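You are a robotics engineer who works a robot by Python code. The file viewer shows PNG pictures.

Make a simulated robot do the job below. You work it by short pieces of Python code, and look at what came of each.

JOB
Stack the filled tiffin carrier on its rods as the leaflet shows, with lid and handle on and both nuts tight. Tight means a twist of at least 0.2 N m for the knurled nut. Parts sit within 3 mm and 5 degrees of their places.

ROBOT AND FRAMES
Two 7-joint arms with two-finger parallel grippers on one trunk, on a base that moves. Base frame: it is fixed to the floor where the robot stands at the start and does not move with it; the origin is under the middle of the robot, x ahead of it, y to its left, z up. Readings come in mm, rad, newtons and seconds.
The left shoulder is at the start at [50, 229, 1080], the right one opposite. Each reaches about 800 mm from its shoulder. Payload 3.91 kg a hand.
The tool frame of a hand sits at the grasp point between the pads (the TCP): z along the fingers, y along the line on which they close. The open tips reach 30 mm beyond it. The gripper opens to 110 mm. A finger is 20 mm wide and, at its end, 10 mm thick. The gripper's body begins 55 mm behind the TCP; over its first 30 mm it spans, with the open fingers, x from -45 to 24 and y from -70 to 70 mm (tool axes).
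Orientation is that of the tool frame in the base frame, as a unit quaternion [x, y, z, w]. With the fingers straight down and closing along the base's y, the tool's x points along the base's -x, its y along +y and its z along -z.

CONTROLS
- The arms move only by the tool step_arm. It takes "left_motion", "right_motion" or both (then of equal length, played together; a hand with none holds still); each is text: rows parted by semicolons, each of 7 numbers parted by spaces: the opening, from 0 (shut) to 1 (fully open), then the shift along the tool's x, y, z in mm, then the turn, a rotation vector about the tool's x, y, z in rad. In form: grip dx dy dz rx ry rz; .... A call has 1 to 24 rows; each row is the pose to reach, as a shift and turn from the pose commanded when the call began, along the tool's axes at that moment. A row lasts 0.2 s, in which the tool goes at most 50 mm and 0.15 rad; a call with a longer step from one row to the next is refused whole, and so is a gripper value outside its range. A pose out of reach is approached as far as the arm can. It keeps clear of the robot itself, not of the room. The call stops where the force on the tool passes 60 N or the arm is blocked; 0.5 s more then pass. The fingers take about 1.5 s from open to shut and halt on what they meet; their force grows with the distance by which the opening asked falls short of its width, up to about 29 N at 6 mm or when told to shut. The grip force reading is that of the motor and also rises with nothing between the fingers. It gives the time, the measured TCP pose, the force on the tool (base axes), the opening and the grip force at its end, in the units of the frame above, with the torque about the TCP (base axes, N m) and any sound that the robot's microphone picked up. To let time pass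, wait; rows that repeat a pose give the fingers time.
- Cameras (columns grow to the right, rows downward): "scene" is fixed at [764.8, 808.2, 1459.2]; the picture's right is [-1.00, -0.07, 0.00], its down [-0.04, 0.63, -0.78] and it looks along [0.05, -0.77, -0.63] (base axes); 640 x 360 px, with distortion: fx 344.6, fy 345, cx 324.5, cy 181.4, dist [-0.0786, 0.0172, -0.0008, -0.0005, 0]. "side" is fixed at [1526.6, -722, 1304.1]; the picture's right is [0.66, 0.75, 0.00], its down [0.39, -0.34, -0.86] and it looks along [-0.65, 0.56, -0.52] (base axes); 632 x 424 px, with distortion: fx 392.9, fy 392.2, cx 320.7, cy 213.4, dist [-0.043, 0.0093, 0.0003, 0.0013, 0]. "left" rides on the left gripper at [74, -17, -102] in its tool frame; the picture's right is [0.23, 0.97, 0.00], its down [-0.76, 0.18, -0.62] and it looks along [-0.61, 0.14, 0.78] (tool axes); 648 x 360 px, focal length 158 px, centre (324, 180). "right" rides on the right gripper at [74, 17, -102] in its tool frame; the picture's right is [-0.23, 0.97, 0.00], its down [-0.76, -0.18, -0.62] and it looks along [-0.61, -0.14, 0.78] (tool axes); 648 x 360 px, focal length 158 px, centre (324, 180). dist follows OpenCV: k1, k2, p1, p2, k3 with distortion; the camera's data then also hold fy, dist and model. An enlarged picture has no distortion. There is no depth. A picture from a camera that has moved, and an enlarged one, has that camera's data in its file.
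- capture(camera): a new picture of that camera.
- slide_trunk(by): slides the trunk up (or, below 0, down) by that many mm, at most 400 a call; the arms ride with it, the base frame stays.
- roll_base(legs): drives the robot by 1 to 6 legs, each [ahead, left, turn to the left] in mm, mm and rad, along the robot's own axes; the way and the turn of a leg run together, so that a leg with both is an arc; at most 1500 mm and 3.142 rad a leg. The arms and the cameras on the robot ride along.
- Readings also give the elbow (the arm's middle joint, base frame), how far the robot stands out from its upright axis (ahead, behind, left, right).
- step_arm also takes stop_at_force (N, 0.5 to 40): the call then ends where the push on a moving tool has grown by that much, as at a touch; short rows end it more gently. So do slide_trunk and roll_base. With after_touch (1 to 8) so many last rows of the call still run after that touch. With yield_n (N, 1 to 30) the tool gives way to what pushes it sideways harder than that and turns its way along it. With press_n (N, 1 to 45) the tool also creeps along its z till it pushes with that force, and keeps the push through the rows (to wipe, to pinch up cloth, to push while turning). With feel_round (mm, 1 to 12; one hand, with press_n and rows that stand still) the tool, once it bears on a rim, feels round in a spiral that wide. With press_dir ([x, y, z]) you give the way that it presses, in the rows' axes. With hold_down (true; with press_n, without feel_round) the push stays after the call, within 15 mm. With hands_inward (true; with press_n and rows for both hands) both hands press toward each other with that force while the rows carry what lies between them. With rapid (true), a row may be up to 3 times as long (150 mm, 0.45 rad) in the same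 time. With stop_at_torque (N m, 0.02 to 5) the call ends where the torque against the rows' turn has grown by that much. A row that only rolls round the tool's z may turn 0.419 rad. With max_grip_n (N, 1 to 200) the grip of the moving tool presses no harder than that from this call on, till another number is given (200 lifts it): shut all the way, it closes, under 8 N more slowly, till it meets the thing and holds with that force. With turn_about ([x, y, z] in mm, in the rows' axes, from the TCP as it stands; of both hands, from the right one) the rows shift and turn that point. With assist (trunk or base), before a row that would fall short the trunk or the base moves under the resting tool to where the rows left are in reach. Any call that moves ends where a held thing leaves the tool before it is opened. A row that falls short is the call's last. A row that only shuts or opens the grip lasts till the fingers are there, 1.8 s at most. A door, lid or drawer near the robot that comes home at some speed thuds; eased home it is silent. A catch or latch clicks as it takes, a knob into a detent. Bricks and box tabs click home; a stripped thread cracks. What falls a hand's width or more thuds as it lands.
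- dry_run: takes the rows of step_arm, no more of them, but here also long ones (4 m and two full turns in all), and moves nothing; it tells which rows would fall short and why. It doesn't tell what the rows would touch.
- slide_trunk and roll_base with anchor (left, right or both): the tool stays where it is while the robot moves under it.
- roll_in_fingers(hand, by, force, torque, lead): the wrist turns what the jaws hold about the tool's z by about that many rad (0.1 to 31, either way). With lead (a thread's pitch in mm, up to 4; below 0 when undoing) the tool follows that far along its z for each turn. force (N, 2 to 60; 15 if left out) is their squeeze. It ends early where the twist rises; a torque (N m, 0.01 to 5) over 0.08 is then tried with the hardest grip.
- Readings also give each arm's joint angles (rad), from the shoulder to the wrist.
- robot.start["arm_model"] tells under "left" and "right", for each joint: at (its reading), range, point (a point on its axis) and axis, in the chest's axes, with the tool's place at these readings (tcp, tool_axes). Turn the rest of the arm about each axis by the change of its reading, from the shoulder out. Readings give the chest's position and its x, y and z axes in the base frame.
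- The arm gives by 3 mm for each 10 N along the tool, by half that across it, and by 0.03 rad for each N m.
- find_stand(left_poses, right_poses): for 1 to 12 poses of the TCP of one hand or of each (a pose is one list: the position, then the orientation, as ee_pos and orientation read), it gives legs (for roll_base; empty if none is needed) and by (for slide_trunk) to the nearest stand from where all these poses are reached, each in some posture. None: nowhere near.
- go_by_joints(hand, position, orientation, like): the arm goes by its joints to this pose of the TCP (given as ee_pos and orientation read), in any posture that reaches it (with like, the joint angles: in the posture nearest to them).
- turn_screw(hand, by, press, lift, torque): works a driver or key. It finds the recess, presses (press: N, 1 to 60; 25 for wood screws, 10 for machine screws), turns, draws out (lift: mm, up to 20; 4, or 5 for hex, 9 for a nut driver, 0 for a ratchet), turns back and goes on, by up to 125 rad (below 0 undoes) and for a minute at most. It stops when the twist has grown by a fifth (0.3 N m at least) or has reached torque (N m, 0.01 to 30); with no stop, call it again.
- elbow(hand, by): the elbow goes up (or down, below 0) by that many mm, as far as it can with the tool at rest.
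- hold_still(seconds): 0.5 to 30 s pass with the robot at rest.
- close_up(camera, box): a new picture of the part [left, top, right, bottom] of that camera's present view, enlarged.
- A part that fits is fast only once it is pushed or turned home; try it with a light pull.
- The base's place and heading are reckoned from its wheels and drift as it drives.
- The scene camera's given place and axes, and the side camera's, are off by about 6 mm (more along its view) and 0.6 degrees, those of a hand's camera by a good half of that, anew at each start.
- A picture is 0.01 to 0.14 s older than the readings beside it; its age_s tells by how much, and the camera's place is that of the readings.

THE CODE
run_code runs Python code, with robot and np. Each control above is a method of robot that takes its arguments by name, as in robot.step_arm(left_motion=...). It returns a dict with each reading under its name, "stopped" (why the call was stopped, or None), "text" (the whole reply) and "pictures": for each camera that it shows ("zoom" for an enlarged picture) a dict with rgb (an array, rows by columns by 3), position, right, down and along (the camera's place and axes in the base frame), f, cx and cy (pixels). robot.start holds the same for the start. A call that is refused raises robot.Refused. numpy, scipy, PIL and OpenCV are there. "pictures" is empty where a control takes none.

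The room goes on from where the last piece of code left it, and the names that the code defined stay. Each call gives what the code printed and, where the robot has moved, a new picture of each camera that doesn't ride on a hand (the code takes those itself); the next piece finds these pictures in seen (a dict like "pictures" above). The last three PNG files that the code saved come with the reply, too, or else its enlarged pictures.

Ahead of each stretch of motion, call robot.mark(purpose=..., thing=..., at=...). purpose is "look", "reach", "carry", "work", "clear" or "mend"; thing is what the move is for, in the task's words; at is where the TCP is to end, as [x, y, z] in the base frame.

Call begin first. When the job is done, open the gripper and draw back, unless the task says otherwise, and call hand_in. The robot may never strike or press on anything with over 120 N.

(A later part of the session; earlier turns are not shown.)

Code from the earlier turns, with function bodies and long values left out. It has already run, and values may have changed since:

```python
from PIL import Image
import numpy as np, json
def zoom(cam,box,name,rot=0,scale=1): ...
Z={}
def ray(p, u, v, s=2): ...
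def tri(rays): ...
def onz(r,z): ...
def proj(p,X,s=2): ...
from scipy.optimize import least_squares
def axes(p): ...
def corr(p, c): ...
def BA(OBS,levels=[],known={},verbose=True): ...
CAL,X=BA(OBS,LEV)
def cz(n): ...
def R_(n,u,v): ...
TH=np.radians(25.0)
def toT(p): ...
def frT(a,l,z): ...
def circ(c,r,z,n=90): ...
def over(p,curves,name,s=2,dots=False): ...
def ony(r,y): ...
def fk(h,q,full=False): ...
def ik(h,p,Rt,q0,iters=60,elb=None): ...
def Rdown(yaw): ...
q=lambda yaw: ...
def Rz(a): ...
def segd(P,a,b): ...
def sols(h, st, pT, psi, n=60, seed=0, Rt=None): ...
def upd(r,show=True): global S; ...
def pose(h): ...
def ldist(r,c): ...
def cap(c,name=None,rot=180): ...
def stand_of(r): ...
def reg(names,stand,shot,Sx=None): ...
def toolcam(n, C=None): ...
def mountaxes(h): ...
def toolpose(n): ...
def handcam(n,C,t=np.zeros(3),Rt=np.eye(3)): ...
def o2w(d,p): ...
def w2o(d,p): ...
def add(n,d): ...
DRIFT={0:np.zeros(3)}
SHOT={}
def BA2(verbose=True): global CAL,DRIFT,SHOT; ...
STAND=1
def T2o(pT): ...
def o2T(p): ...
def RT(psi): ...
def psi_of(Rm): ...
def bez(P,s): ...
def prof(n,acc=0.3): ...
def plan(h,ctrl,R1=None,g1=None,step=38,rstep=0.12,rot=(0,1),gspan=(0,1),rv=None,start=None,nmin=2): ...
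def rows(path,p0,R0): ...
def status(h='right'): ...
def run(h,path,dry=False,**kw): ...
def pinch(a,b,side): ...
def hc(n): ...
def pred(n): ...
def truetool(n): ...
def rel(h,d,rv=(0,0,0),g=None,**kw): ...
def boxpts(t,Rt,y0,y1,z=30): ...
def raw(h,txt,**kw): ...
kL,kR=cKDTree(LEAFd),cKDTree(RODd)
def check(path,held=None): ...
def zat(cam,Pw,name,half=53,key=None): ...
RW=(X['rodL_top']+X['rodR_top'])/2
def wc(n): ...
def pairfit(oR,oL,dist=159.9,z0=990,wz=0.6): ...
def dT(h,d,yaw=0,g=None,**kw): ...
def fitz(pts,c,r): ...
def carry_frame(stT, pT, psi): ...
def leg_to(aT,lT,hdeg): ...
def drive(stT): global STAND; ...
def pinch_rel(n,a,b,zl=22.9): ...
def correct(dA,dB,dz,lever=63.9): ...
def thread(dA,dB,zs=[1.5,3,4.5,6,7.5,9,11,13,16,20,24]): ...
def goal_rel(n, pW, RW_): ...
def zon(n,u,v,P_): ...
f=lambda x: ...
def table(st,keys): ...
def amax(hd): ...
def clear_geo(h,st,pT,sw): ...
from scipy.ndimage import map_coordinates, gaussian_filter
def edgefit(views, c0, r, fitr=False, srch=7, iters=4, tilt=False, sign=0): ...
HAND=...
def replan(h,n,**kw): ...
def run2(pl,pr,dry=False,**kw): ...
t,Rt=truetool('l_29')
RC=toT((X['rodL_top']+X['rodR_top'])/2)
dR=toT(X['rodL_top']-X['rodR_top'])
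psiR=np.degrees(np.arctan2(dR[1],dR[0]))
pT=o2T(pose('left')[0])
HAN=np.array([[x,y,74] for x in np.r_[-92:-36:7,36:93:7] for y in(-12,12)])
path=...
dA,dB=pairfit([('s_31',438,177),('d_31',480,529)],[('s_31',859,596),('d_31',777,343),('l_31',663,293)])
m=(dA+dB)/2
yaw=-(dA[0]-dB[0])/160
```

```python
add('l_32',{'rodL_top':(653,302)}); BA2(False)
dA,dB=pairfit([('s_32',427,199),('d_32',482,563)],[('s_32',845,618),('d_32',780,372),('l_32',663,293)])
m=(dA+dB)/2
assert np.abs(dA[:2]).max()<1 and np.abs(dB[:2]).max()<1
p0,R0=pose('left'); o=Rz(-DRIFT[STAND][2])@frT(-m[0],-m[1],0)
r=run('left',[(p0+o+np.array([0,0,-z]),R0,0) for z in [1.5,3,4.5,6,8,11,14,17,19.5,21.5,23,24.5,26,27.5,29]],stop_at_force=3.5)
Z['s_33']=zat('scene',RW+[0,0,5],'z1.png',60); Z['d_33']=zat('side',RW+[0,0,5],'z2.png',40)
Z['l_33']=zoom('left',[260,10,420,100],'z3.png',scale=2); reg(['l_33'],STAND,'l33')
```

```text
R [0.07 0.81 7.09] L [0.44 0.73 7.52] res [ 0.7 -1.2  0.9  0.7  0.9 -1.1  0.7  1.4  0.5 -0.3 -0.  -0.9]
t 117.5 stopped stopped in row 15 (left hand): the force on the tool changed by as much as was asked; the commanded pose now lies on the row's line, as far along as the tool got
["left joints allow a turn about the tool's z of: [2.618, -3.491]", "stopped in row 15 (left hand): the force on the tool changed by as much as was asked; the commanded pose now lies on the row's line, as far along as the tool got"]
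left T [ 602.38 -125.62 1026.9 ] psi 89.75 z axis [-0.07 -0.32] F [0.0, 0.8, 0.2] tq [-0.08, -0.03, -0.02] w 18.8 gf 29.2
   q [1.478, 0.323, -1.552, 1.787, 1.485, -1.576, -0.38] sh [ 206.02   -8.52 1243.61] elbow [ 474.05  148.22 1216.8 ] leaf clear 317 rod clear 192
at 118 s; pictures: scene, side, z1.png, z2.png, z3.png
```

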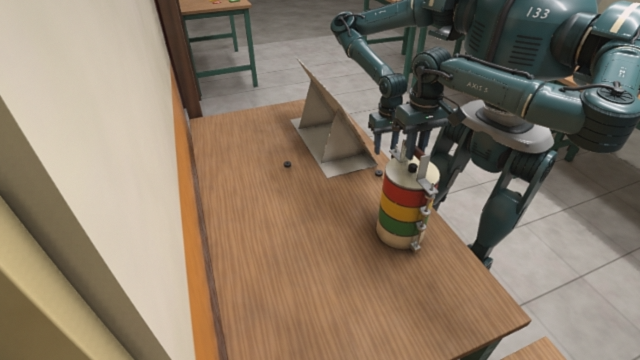

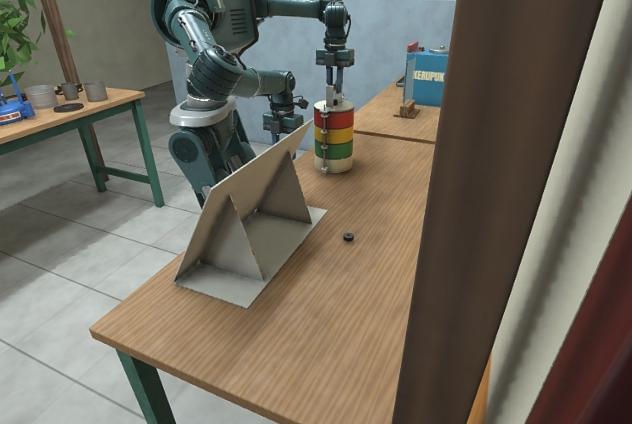

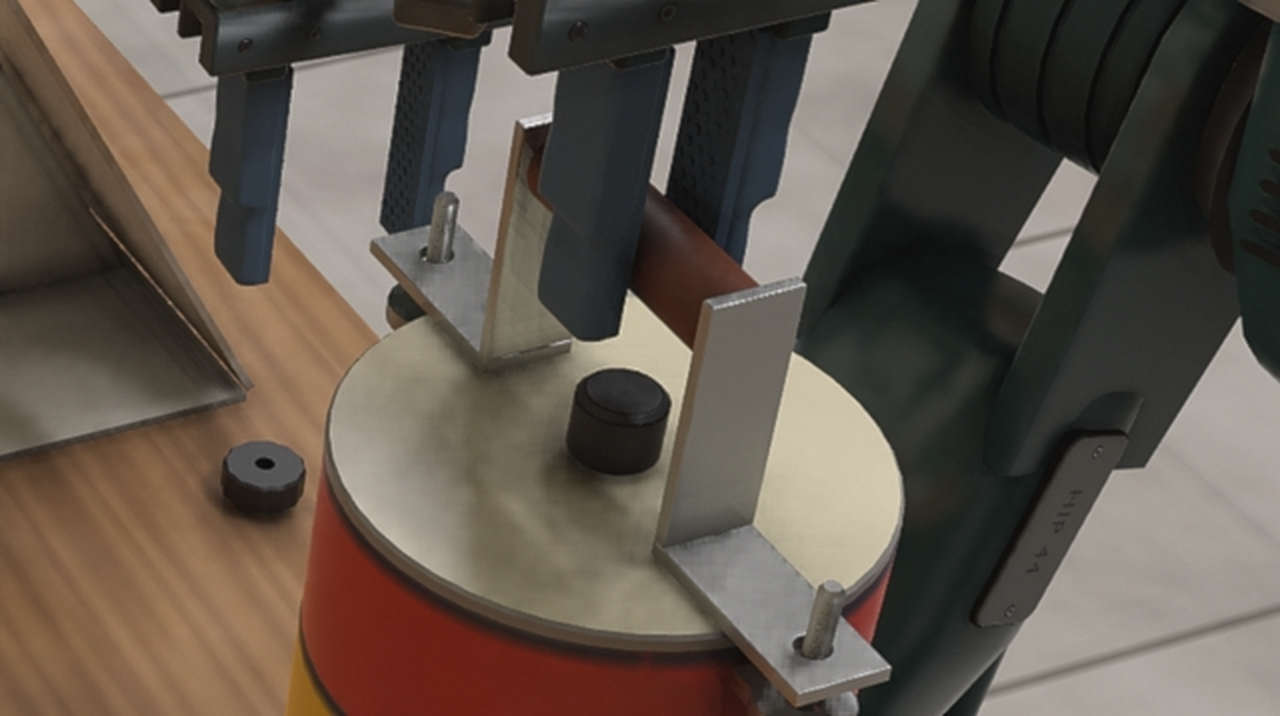

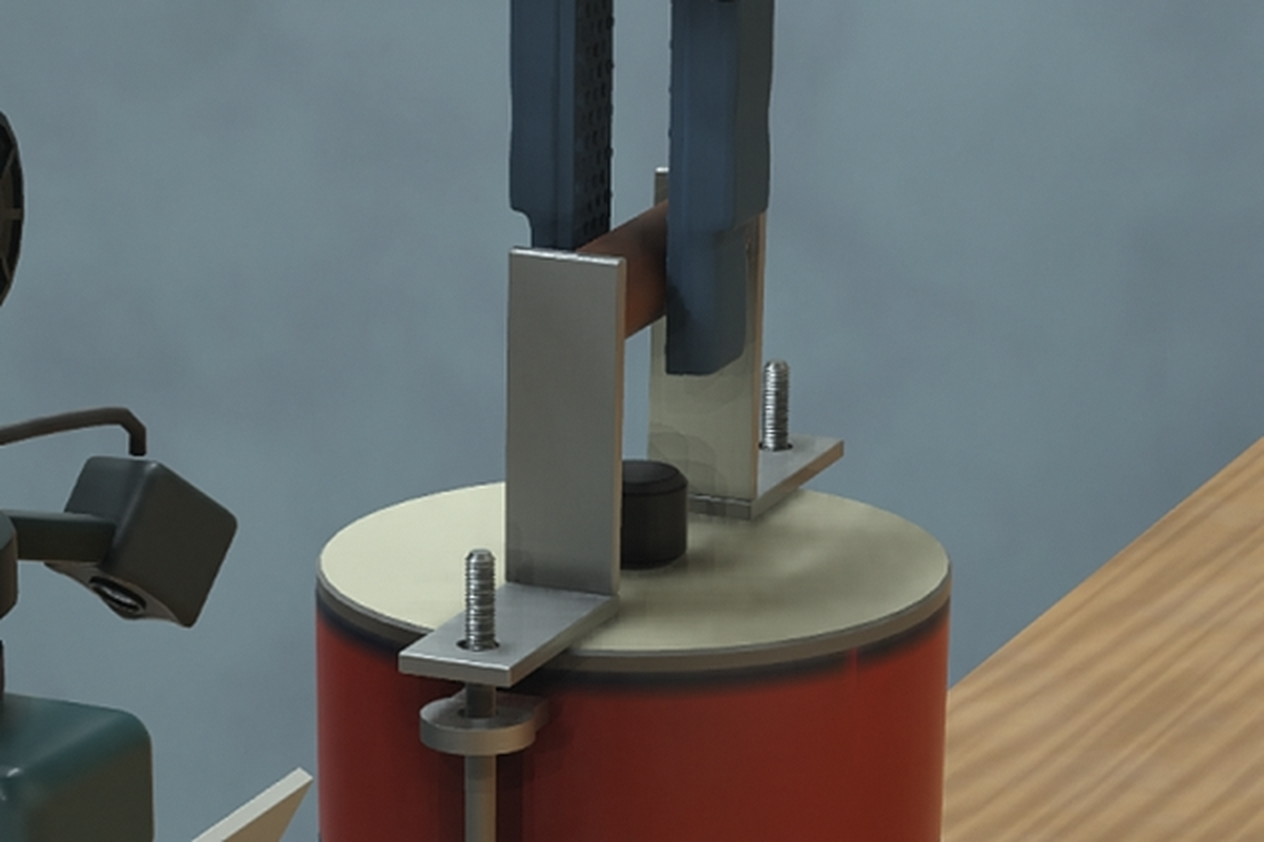

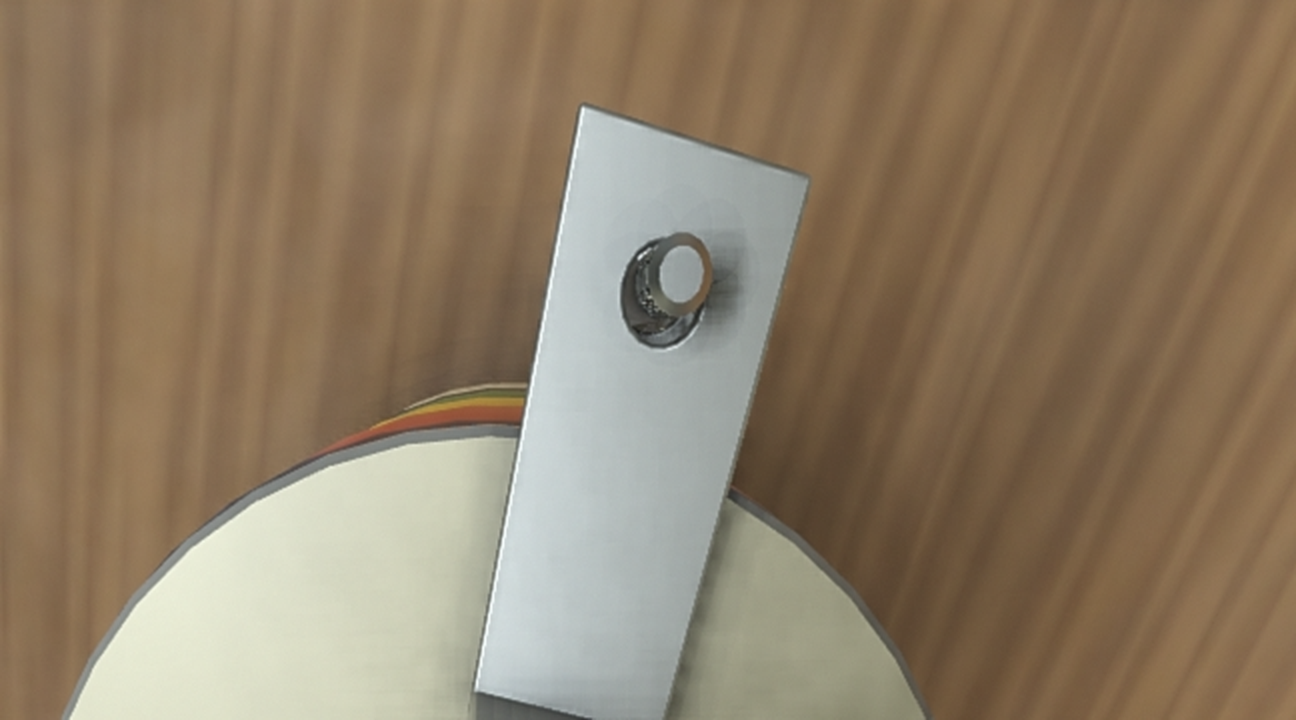

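```python
TOOLOBS=[('d_24','r_24',637,566,(-10,19.9,30)),('d_24','r_24',457,500,(-10,-19.9,30)),
('d_25','r_25',681,303,(-10,10.4,30)),('d_25','r_25',590,293,(-10,-10.4,30)),('s_25','r_25',623,298,(10,10.4,30)),('s_25','r_25',691,281,(10,-10.4,30)),
('s_31','r_28',229,316,(10,22,30)),('s_31','r_28',350,251,(-10,-22,30)),('s_31','r_28',379,287,(10,-22,30))]
def showtool():
    for n,m_,u,v,pt in TOOLOBS:
        t,Rt=truetool(m_); print(n,pt,np.round(proj(cz(n),t+Rt@np.array(pt))-[u,v],1))
showtool()
def toolshift():
    f=lambda x:np.concatenate([proj(cz(n),truetool(m_)[0]+truetool(m_)[1]@(np.array(pt)*[1+x[3]/10,1,1]+x[:3]))-[u,v] for n,m_,u,v,pt in TOOLOBS])
    s=least_squares(f,np.zeros(4)); print(s.x,np.round(s.fun,1)); return s.x[:3]
TS=toolshift()
Z['d_nut']=zat('side',X['nut2'],None,20)
im=Image.fromarray(Z['d_nut']['rgb']); w,h_=im.size; im.crop((w//2-158,h_//2-105,w//2+158,h_//2+105)).resize((1264,840),Image.LANCZOS).save('z1.png')
print(Z['d_nut']['f'],w,h_,proj(cz('d_nut'),X['nut2'],1))
```

```text
d_24 (-10, 19.9, 30) [ -1.  -12.6]
d_24 (-10, -19.9, 30) [ 3.4 -7.4]
d_25 (-10, 10.4, 30) [-3.5 -6.3]
d_25 (-10, -10.4, 30) [ 3.4 -4.5]
s_25 (10, 10.4, 30) [ 3.8 -1.3]
s_25 (10, -10.4, 30) [-2.2  0.8]
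s_31 (10, 22, 30) [ 5.2 -5.5]
s_31 (-10, -22, 30) [-2.2 -5.9]
s_31 (10, -22, 30) [ 0.2 -3.5]
[-0.71  0.04  1.43  0.02] [-2.2 -5.1  2.3  0.  -4.6  0.9  2.3  2.6  1.5  1.7 -4.5  3.7  3.5 -2.6 -4.1 -3.  -1.7 -0.6]
5912.3 632 421 [323.25 203.64]
at 118 s; pictures: z1.png
```

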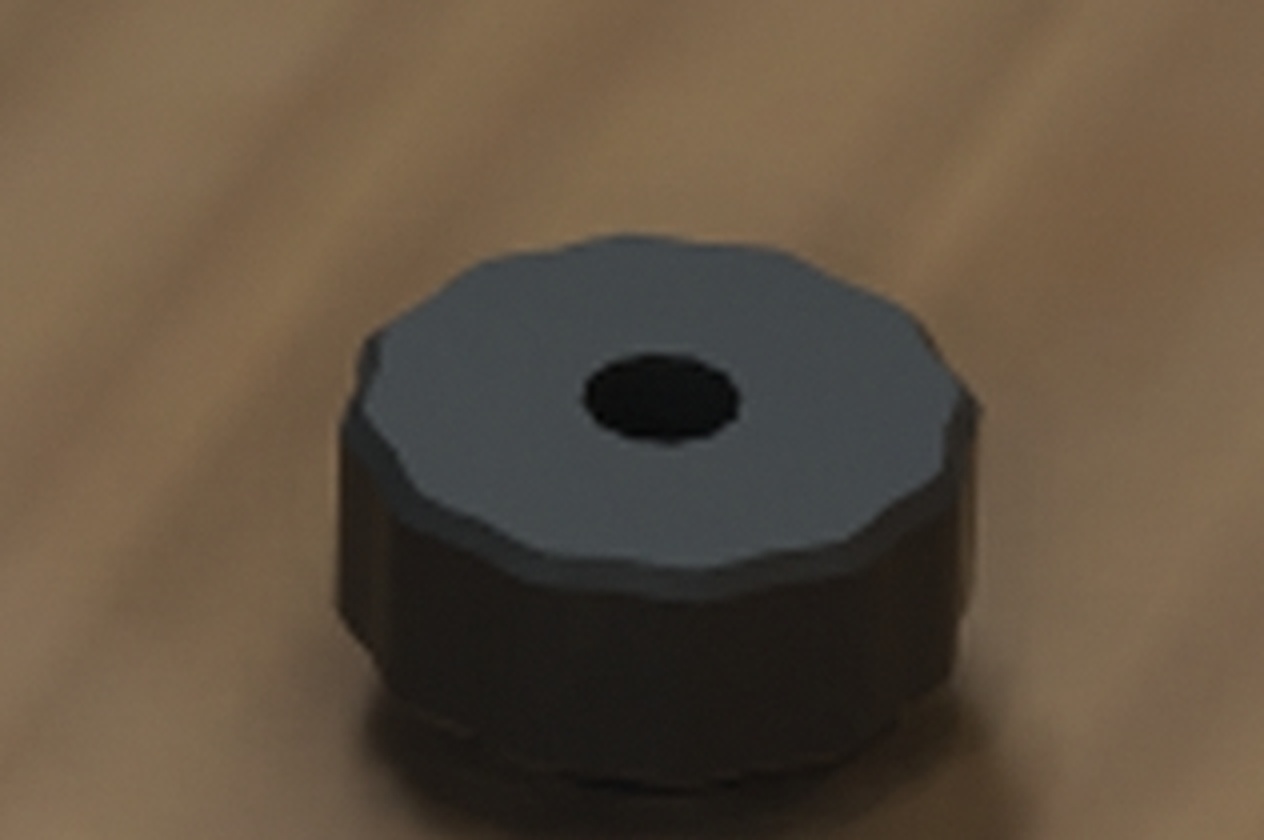

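```python
Z['d_thr']=zat('side',X['rodR_top']-[0,0,9],'z1.png',9)
Z['s_thr']=zat('scene',X['rodL_top']-[0,0,9],'z2.png',14)
c=cz('d_thr'); im=Z['d_thr']['rgb'].astype(float).mean(2)
zs=np.arange(958,976,0.05); pr_=np.zeros(len(zs))
toc=(c['position']-X['rodR_top']); toc[2]=0; toc/=np.linalg.norm(toc)
for i,z in enumerate(zs):
    u,v=proj(c,np.r_[X['rodR_top'][:2],z]+3*toc,1)-0.5; pr_[i]=np.mean([map_coordinates(im,[[v],[u+k]],order=1)[0] for k in range(-12,13,3)])
pr_-=gaussian_filter(pr_,30); fr=np.linspace(0.3,1.6,400); sp=[abs((pr_*np.hanning(len(zs))*np.exp(2j*np.pi*f_*zs)).sum()) for f_ in fr]; print(1/fr[np.argmax(sp)])
```

```text
0.9962546816479402
at 118 s; pictures: z1.png, z2.png
```

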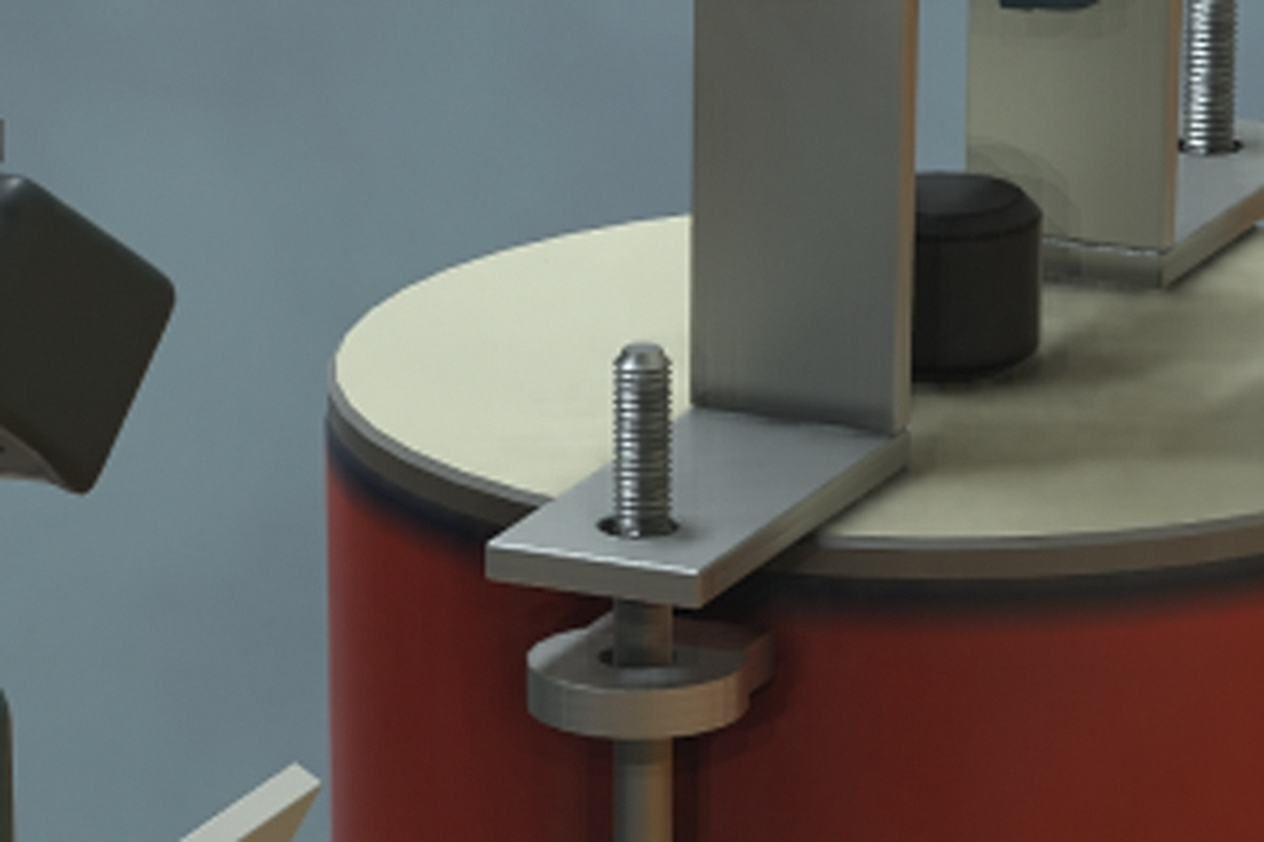

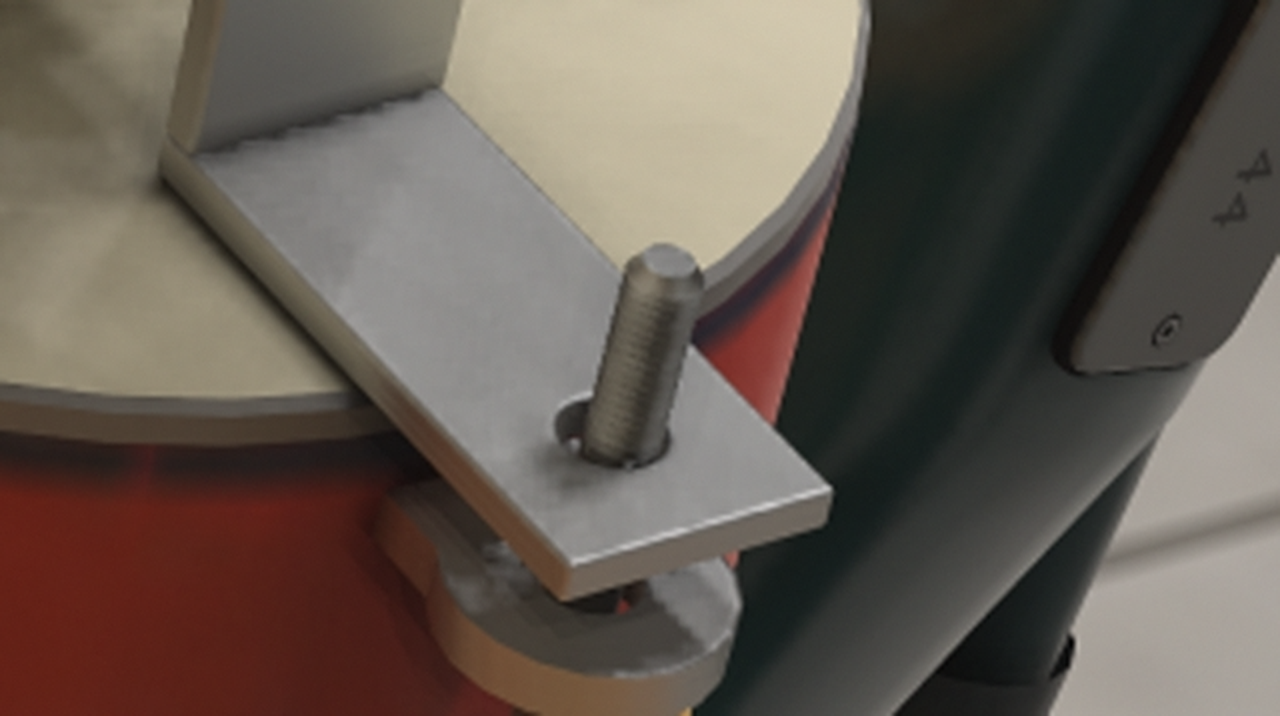

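```python
t,Rt=truetool('r_24')
def onplane_tool(n,u,v,ax,val,t,Rt):
    o,d=R_(n,u,v); o=Rt.T@(o-t); d=Rt.T@d; return o+d*(val-o[ax])/d[ax]
for u,v in[(380,312),(527,355),(373,172),(528,207)]: print('box',onplane_tool('d_24',u,v,0,-45.7,t,Rt))
for u,v in[(247,192),(775,358),(243,20),(757,165)]: print('body',onplane_tool('d_24',u,v,0,-24.7,t,Rt))
c=wc('r_28'); print('board corner',toT(onz(ray(c,653,322),741)), toT(X['Lf_tl']),toT(X['Lf_bl']))
N1w=X['nut1']; print(toT(N1w))
for psi in (82,86,90):
    Rw=Rdown(np.radians(psi)+TH); pw=np.r_[N1w[:2],773.4]+Rw@[0.7,0,0]
    H=np.array([toT(pw+Rw@v) for v in HAND]); d_,i_=kL.query(H); print(psi,d_.min(),HAND[d_.argmin()])
```

```text
box [-45.7  -14.94 -57.6 ]
box [-45.7   15.29 -58.99]
box [-45.7  -14.36 -92.81]
box [-45.7   16.66 -96.12]
body [-24.7  -55.34 -53.8 ]
body [-24.7   55.51 -54.6 ]
body [-24.7  -52.6  -98.56]
body [ -24.7    51.64 -100.84]
board corner [ 515.91 -421.46  741.  ] [ 664.47 -420.34 1001.73] [ 705.25 -420.27  740.12]
[ 536.79 -371.92  752.48]
82 14.138907051477679 [ -26.   70. -110.]
86 13.182038599730603 [-46.  20. -60.]
90 10.52731601695535 [-46.  20. -60.]
at 118 s; pictures: none, as the robot has not moved
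```

```python
HAND=np.array([[x,y,z] for x in(-25,25) for y in np.linspace(-56,56,13) for z in(-54,-72,-90,-105)]+[[x,y,z] for x in(-46,-35) for y in(-16,0,16) for z in(-57,-80,-100)]+[[x,y,z] for x in(58,75,95) for y in(0,17,35) for z in(-88,-120)]+[[x,y,z] for x in(-11,11) for y in(-37,-20,20,37) for z in(31,0,-30)]+[[44*np.cos(a),44*np.sin(a),z] for a in np.linspace(0,6.28,12) for z in(-110,-140,-190)])
robot.mark(purpose='clear',thing='handle',at=list(T2o((495,170,1140))))
r=raw('left','0.36 0 0 0 0 0 0')
pT=o2T(pose('left')[0])
Rw=Rdown(np.radians(85)+TH)
pg,Rg=goal_rel('r_28a',np.r_[N1w[:2],773.6]+Rw@[0.7,0,0],Rw)
kl=dict(ctrl=[T2o((pT[0],pT[1],1120)),T2o((590,-70,1160)),T2o((520,80,1150)),T2o((495,170,1140))],R1=RT(115),g1=0.36,step=42,rot=(0.25,1))
kr=dict(ctrl=[pg+Rz(-DRIFT[STAND][2])@frT(0,8,70),pg+[0,0,35],pg],R1=Rg,g1=0.38,step=20)
n=max(len(plan('right',**kr)),len(plan('left',**kl)))
pr=plan('right',nmin=n,**kr); pl=plan('left',nmin=n,**kl)
check(pr); check(pl); run2(pl,pr,dry=True)
```

```text
t 118.3 stopped None
["left joints allow a turn about the tool's z of: [2.618, -3.491]"]
left T [ 602.25 -125.67 1026.8 ] psi 89.90 z axis [0.13 0.22] F [-0.5, -0.1, -0.6] tq [0.01, -0.01, -0.02] w 39.7 gf 0.1
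   q [1.48, 0.319, -1.555, 1.787, 1.482, -1.58, -0.375] sh [ 206.11   -8.56 1243.6 ] elbow [ 473.09  144.05 1216.9 ] leaf clear 315 rod clear 192
[[ 538 -352  878   48   60]
 [ 538 -354  871   44   62]
 [ 538 -357  861   39   65]
 [ 537 -360  850   34   68]
 [ 537 -363  839   30   70]
 [ 537 -365  828   26   73]
 [ 537 -367  817   23   75]
 [ 537 -369  805   22   76]
 [ 537 -370  794   20   78]
 [ 537 -371  784   19   78]
 [ 537 -371  777   17   78]
 [ 537 -371  774   16   78]]
[[ 602 -125 1036  269   77]
 [ 601 -122 1061  281   89]
 [ 597 -108 1094  308  104]
 [ 587  -80 1120  343  117]
 [ 574  -45 1135  384  130]
 [ 560   -8 1143  426  140]
 [ 545   29 1146  464  158]
 [ 531   67 1147  502  182]
 [ 517  105 1146  537  211]
 [ 505  138 1143  569  238]
 [ 497  161 1141  591  258]
 [ 495  170 1140  599  265]]
12 every row is in reach
at 118 s; pictures: scene, side
```

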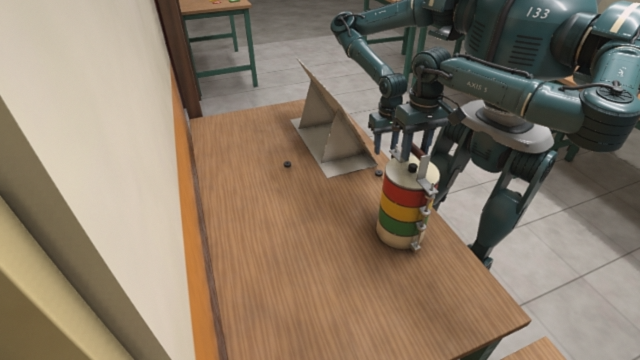

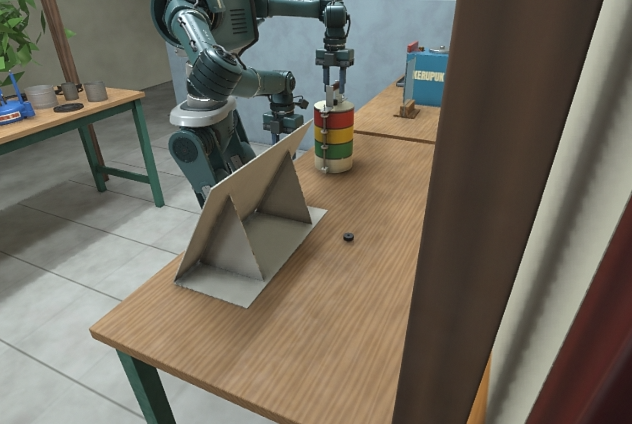

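```python
robot.mark(purpose='reach',thing='first knurled nut',at=list(pg))
r=run2(pl,pr)
Z['r_34']=zoom('right',[275,120,385,182],'z1.png',scale=2); reg(['r_34'],STAND,'r34'); pred('r_34')
Z['s_34']=zat('scene',X['nut1']+[0,0,50],'z2.png',53)
```

```text
t 121.1 stopped None
left T [ 494.81  169.56 1139.  ] psi 114.91 z axis [-0.25 -0.24] F [0.5, -0.1, -0.1] tq [0.0, -0.02, 0.01] w 39.7 gf 0.0
   q [1.597, 1.269, -1.309, 2.046, 1.719, -1.824, -0.606] sh [ 206.06   -8.43 1243.58] elbow [ 235.39  300.29 1250.4 ] leaf clear 600 rod clear 375
right T [ 536.68 -371.6   775.4 ] psi 84.88 z axis [-0.36 -0.07] F [0.3, -0.4, -0.2] tq [-0.05, -0.01, -0.02] w 42.8 gf 0.0
   q [0.86, 0.915, -1.794, 2.019, -2.37, 1.124, 0.133] sh [ 327.65 -450.   1243.62] elbow [ 536.47 -635.38 1103.5 ] leaf clear 48 rod clear 128
r_34 {'nut1': (628.4, 467.5)}
at 121 s; pictures: scene, side, z1.png, z2.png
```

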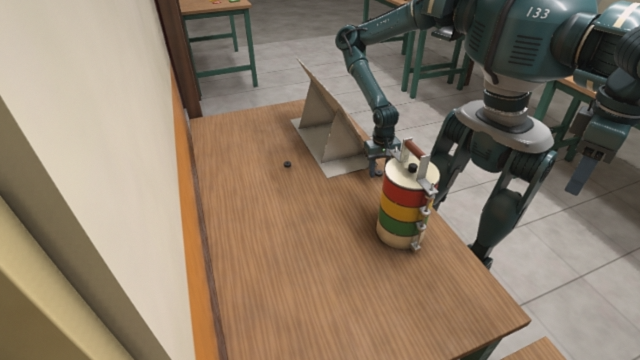

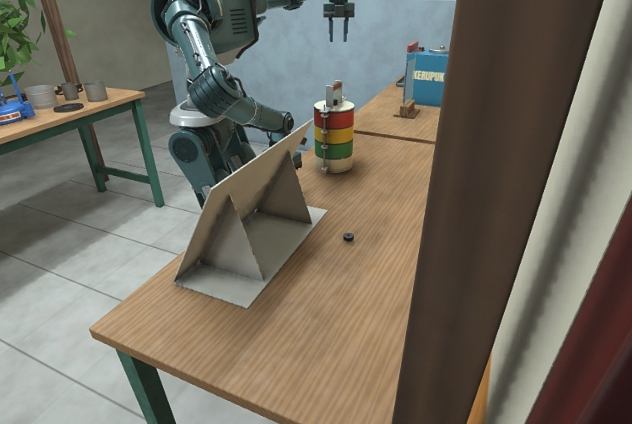

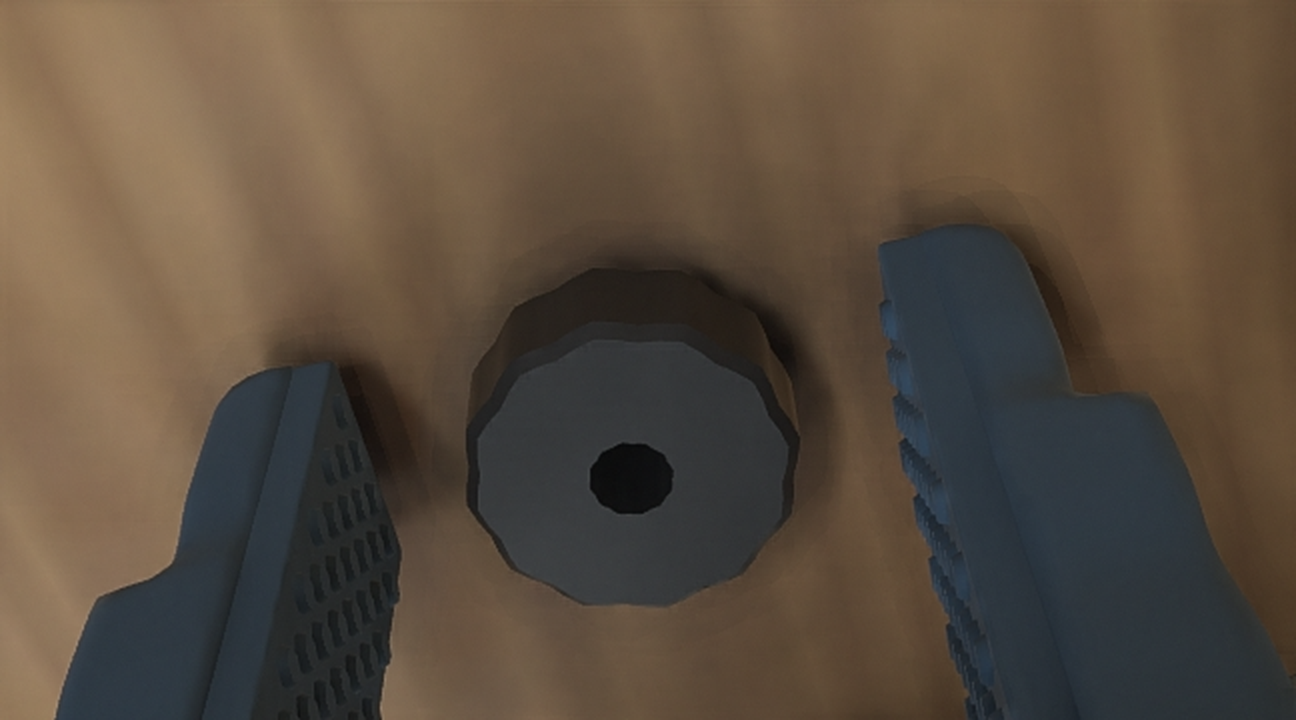

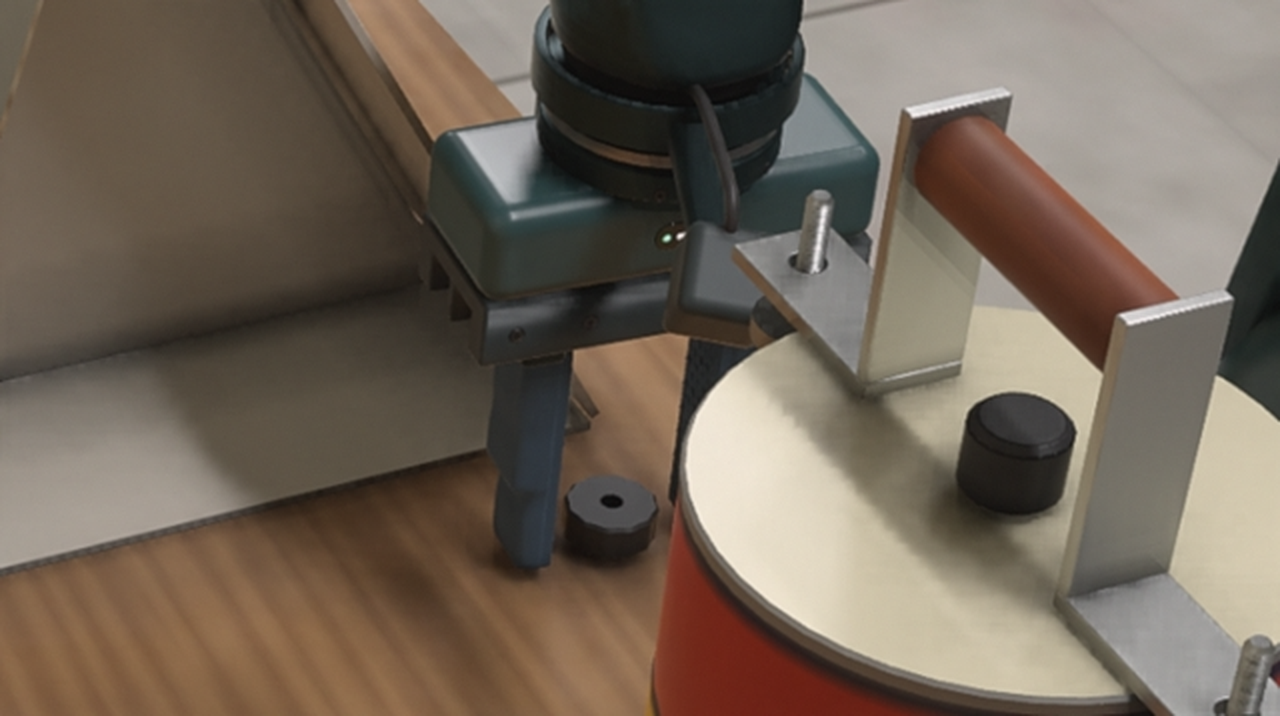

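```python
add('r_34',{'nut1':(631,478)}); add('s_34',{'nut1':(611,501)}); BA2(False)
t,Rt=truetool('r_34'); print('nut in tool',Rt.T@(X['nut1']-t),'minus shift',Rt.T@(X['nut1']-t)-TS,SHOT['r34'])
c=handcam('r_34',CAL)
for u,v in[(880,245),(333,363),(400,560)]: print(onz(ray(c,u,v),31.4)-TS)
print('finger corner in scene',onplane_tool('s_34',551,566,2,31.4,t,Rt)-TS)
```

```text
nut in tool [-1.37 -0.11 21.51] minus shift [-0.66 -0.15 20.08] [-0.18  0.5  -0.31  0.    0.   -0.  ]
[ 9.69 22.07 29.97]
[  9.47 -22.63  29.97]
[-10.31 -22.83  29.97]
finger corner in scene [10.57 21.82 29.97]
at 121 s; pictures: none, as the robot has not moved
```

```python
r=raw('right','0.32 -0.6 0 0.4 0 0 0; 0 -0.6 0 0.4 0 0 0')
Z['r_35']=zoom('right',[275,120,385,182],'z1.png',scale=2); reg(['r_35'],STAND,'r35')
NUT=np.array([[13.4*np.cos(a),13.4*np.sin(a),33] for a in np.linspace(0,6.28,8)]+[[0,0,37.5]])
RL=toT(X['rodL_top']); pT=o2T(pose('right')[0])
path=plan('right',[T2o((pT[0],pT[1]+4,900)),T2o((pT[0],pT[1]+30,1100)),T2o((560,-200,1150)),T2o((RL[0],RL[1],1140)),T2o((RL[0],RL[1],1110)),T2o((RL[0],RL[1],1021))],RT(90),step=42,rot=(0.3,0.9))
check(path,NUT); run('right',path,dry=True)
```

```text
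t 122.1 stopped None
["right joints allow a turn about the tool's z of: [3.665, -3.491]"]
right T [ 537.38 -371.9   772.8 ] psi 84.88 z axis [-0.36 -0.07] F [0.4, -0.4, -0.4] tq [0.0, -0.01, -0.01] w 25.5 gf 28.6
   q [0.857, 0.916, -1.794, 2.018, -2.372, 1.121, 0.131] sh [ 327.69 -450.01 1243.6 ] elbow [ 536.45 -635.27 1103.5 ] leaf clear 46 rod clear 128
[[ 537 -372  779   18   79   38  167  742]
 [ 537 -371  797   20   78   38  166  759]
 [ 537 -369  824   22   76   39  164  786]
 [ 538 -364  858   32   71   47  160  820]
 [ 539 -357  896   50   64   63  152  859]
 [ 540 -345  936   68   71   84  141  899]
 [ 542 -329  974   90   94  107  126  937]
 [ 546 -308 1010  116   97  132  106  973]
 [ 550 -282 1042  144   79  160   88 1005]
 [ 556 -251 1070  176   75  190   81 1033]
 [ 563 -217 1092  210   86  222   89 1055]
 [ 571 -179 1108  248  103  256  103 1070]
 [ 579 -139 1116  286  122  292  121 1078]
 [ 589  -99 1115  323  117  327  115 1077]
 [ 597  -64 1099  350   95  355   89 1062]
 [ 601  -48 1070  353   68  367   58 1033]
 [ 602  -44 1044  347   44  368   32 1007]
 [ 602  -44 1027  343   31  367   15  990]
 [ 602  -44 1021  342   27  366    9  984]]
19 rows; every row is in reach
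at 122 s; pictures: scene, side, z1.png
```

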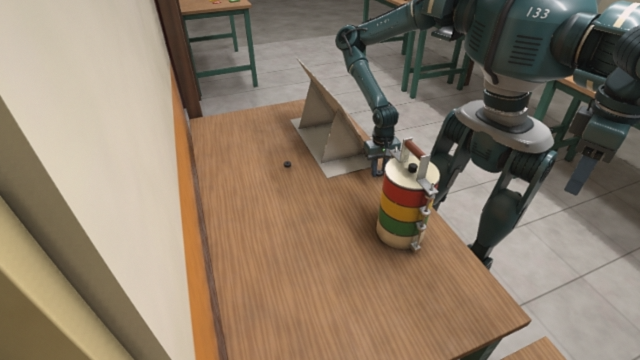

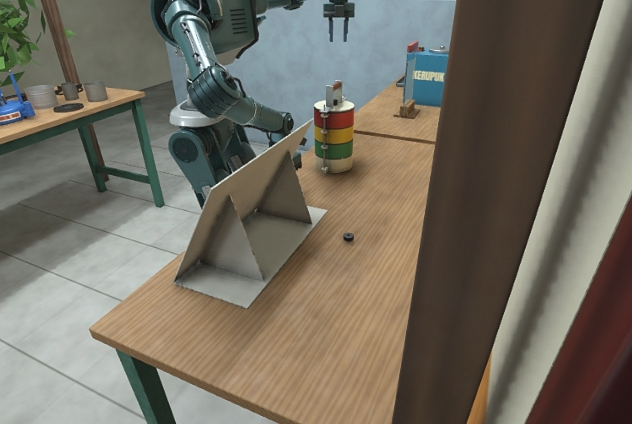

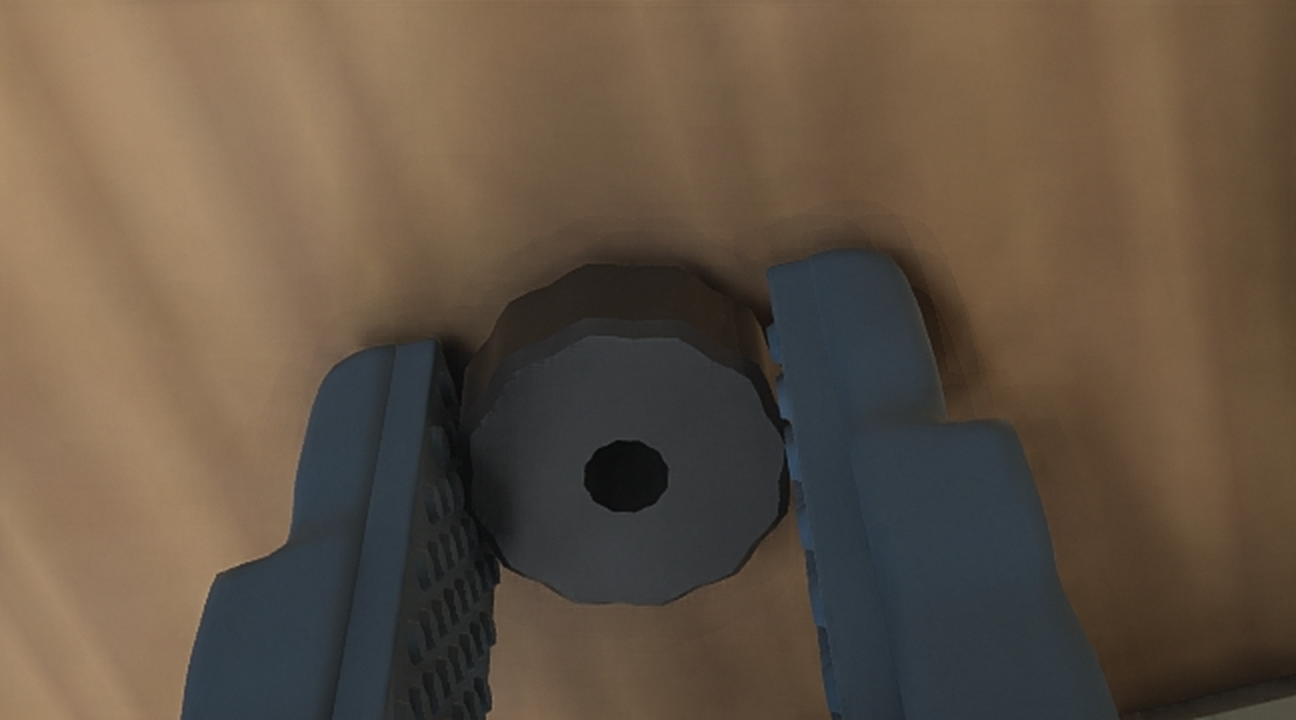

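```python
robot.mark(purpose='carry',thing='first knurled nut',at=list(T2o((RL[0],RL[1],1010))))
r=run('right',path)
Z['s_36']=zat('scene',X['rodL_top']+[0,0,8],'z1.png',26); Z['d_36']=zat('side',X['rodL_top']+[0,0,8],'z2.png',16)
Z['r_36']=zoom('right',[265,95,395,182],'z3.png',scale=2); reg(['r_36'],STAND,'r36')
pred('s_36');pred('d_36');pred('r_36')
```

```text
t 126.2 stopped None
["right joints allow a turn about the tool's z of: [2.793, -3.142]"]
right T [ 599.17  -44.76 1022.1 ] psi 90.06 z axis [0.45 0.15] F [0.0, 0.7, 0.4] tq [0.01, -0.02, 0.0] w 25.5 gf 28.6
   q [1.485, -0.019, -1.569, 1.419, -1.665, 1.562, 0.136] sh [ 327.69 -450.01 1243.2 ] elbow [ 618.78 -345.36 1216.  ] leaf clear 170 rod clear 185
s_36 {'rodL_top': (612.1, 421.5)}
d_36 {'rodL_top': (637.3, 503.7)}
r_36 {'rodL_top': (652.2, 429.9), 'blockL': (623.0, 48.2)}
at 126 s; pictures: scene, side, z1.png, z2.png, z3.png
```

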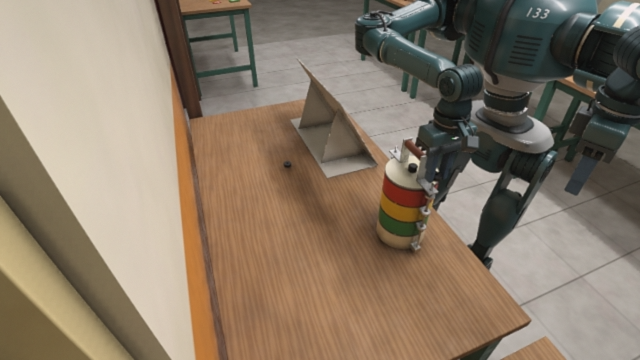

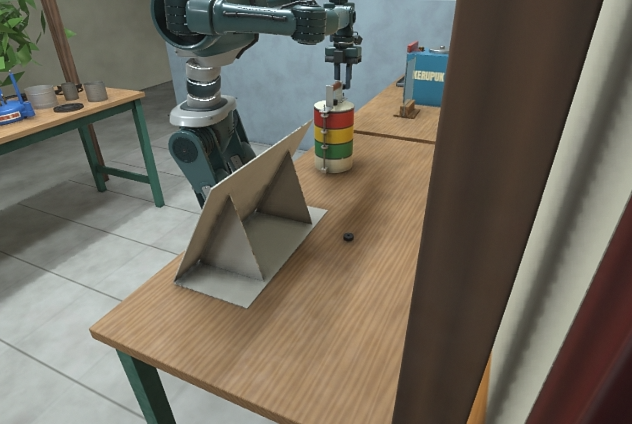

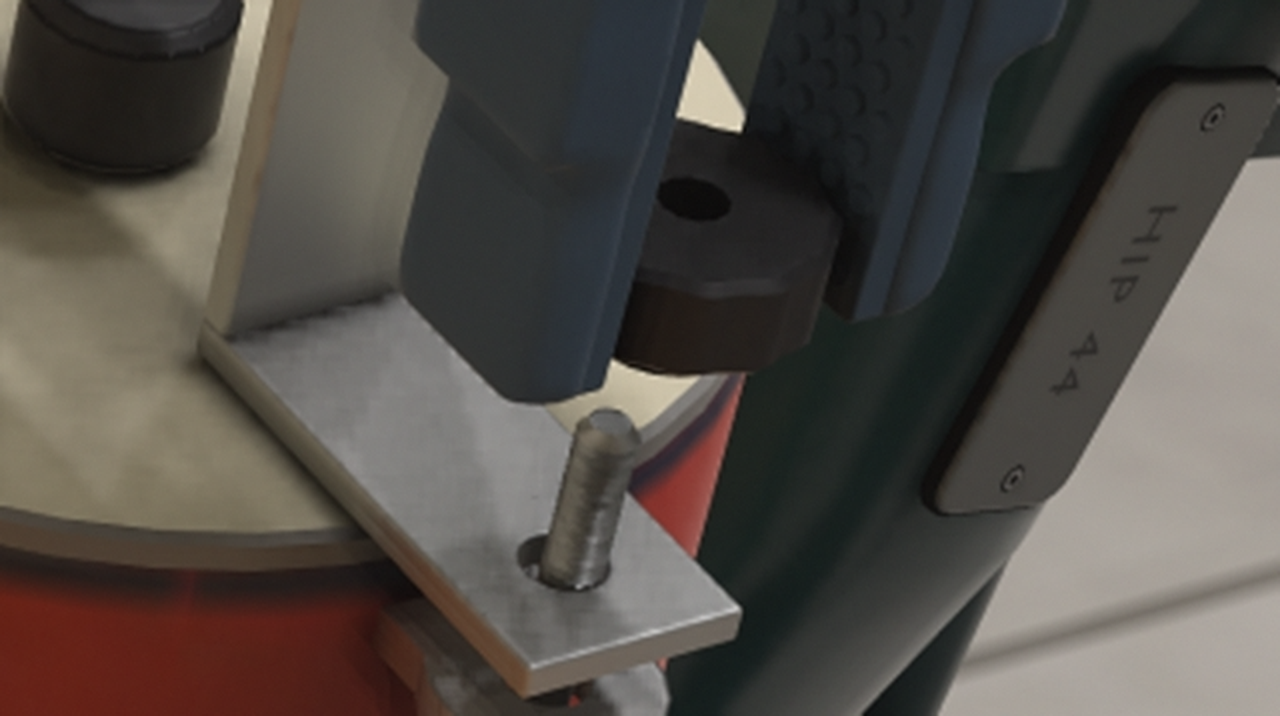

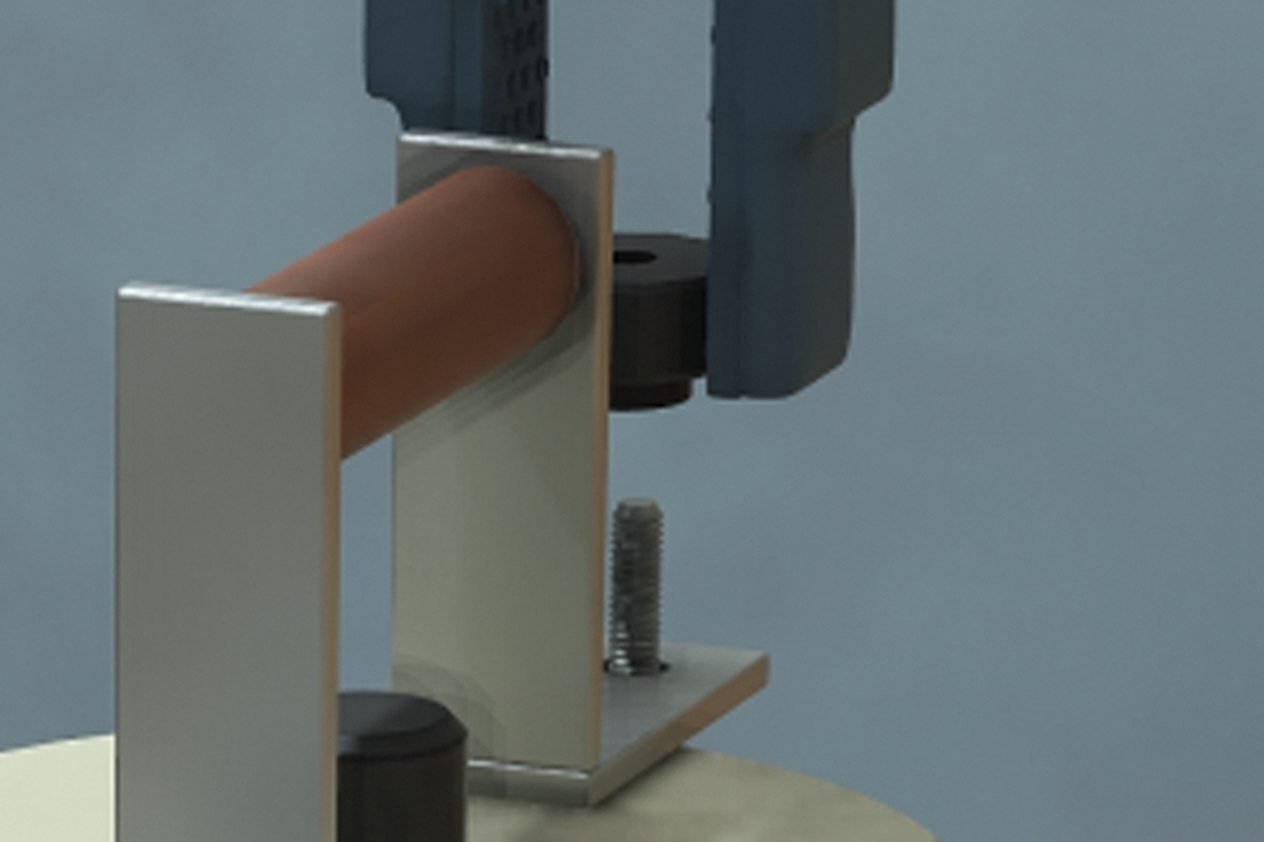

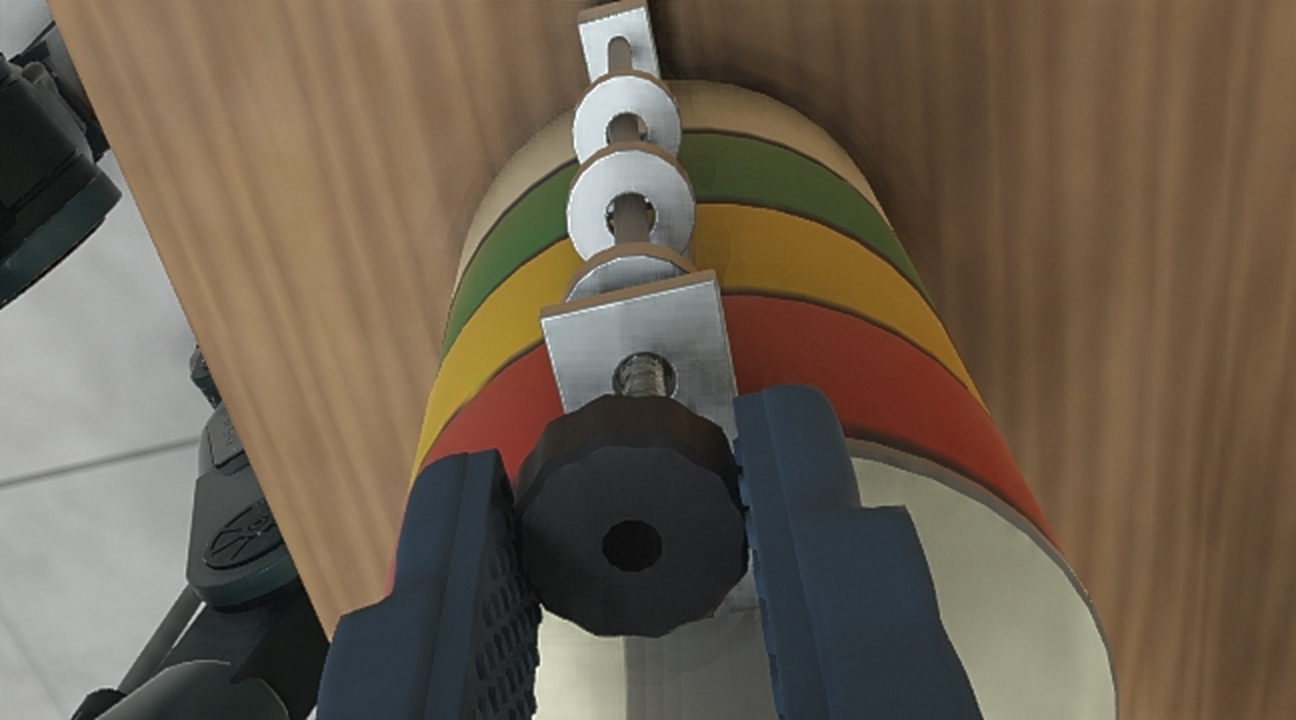

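```python
def off(s_,d_,ns,nd,rs,rd):
    Nn,e1=tri([R_(s_,*ns),R_(d_,*nd)]); Rr,e2=tri([R_(s_,*rs),R_(d_,*rd)])
    print('nut',toT(Nn),e1,'rod',toT(Rr),e2,'diff',toT(Nn-Rr)); return toT(Nn-Rr)
d=off('s_36','d_36',(694,198),(630,257),(608,423),(638,502))
# hand camera: rod foot on the handle and nut hole, both in tool axes
c=handcam('r_36',CAL); nt=onz(ray(c,632,545),21.1); print('nut in tool',nt-TS)
print('rod at foot',onz(ray(c,645,379),21.1+d[2]+18.3)-TS,'block',onz(ray(c,620,48),21.1+d[2]+212.6)-TS)
```

```text
nut [ 600.36  -43.21 1001.84] [0.0, 0.0] rod [602.47 -44.15 975.31] [0.2, 0.2] diff [-2.12  0.93 26.53]
nut in tool [-0.01 -0.46 19.67]
rod at foot [-1.42  1.75 64.49] block [  0.15   0.11 258.79]
at 126 s; pictures: none, as the robot has not moved
```

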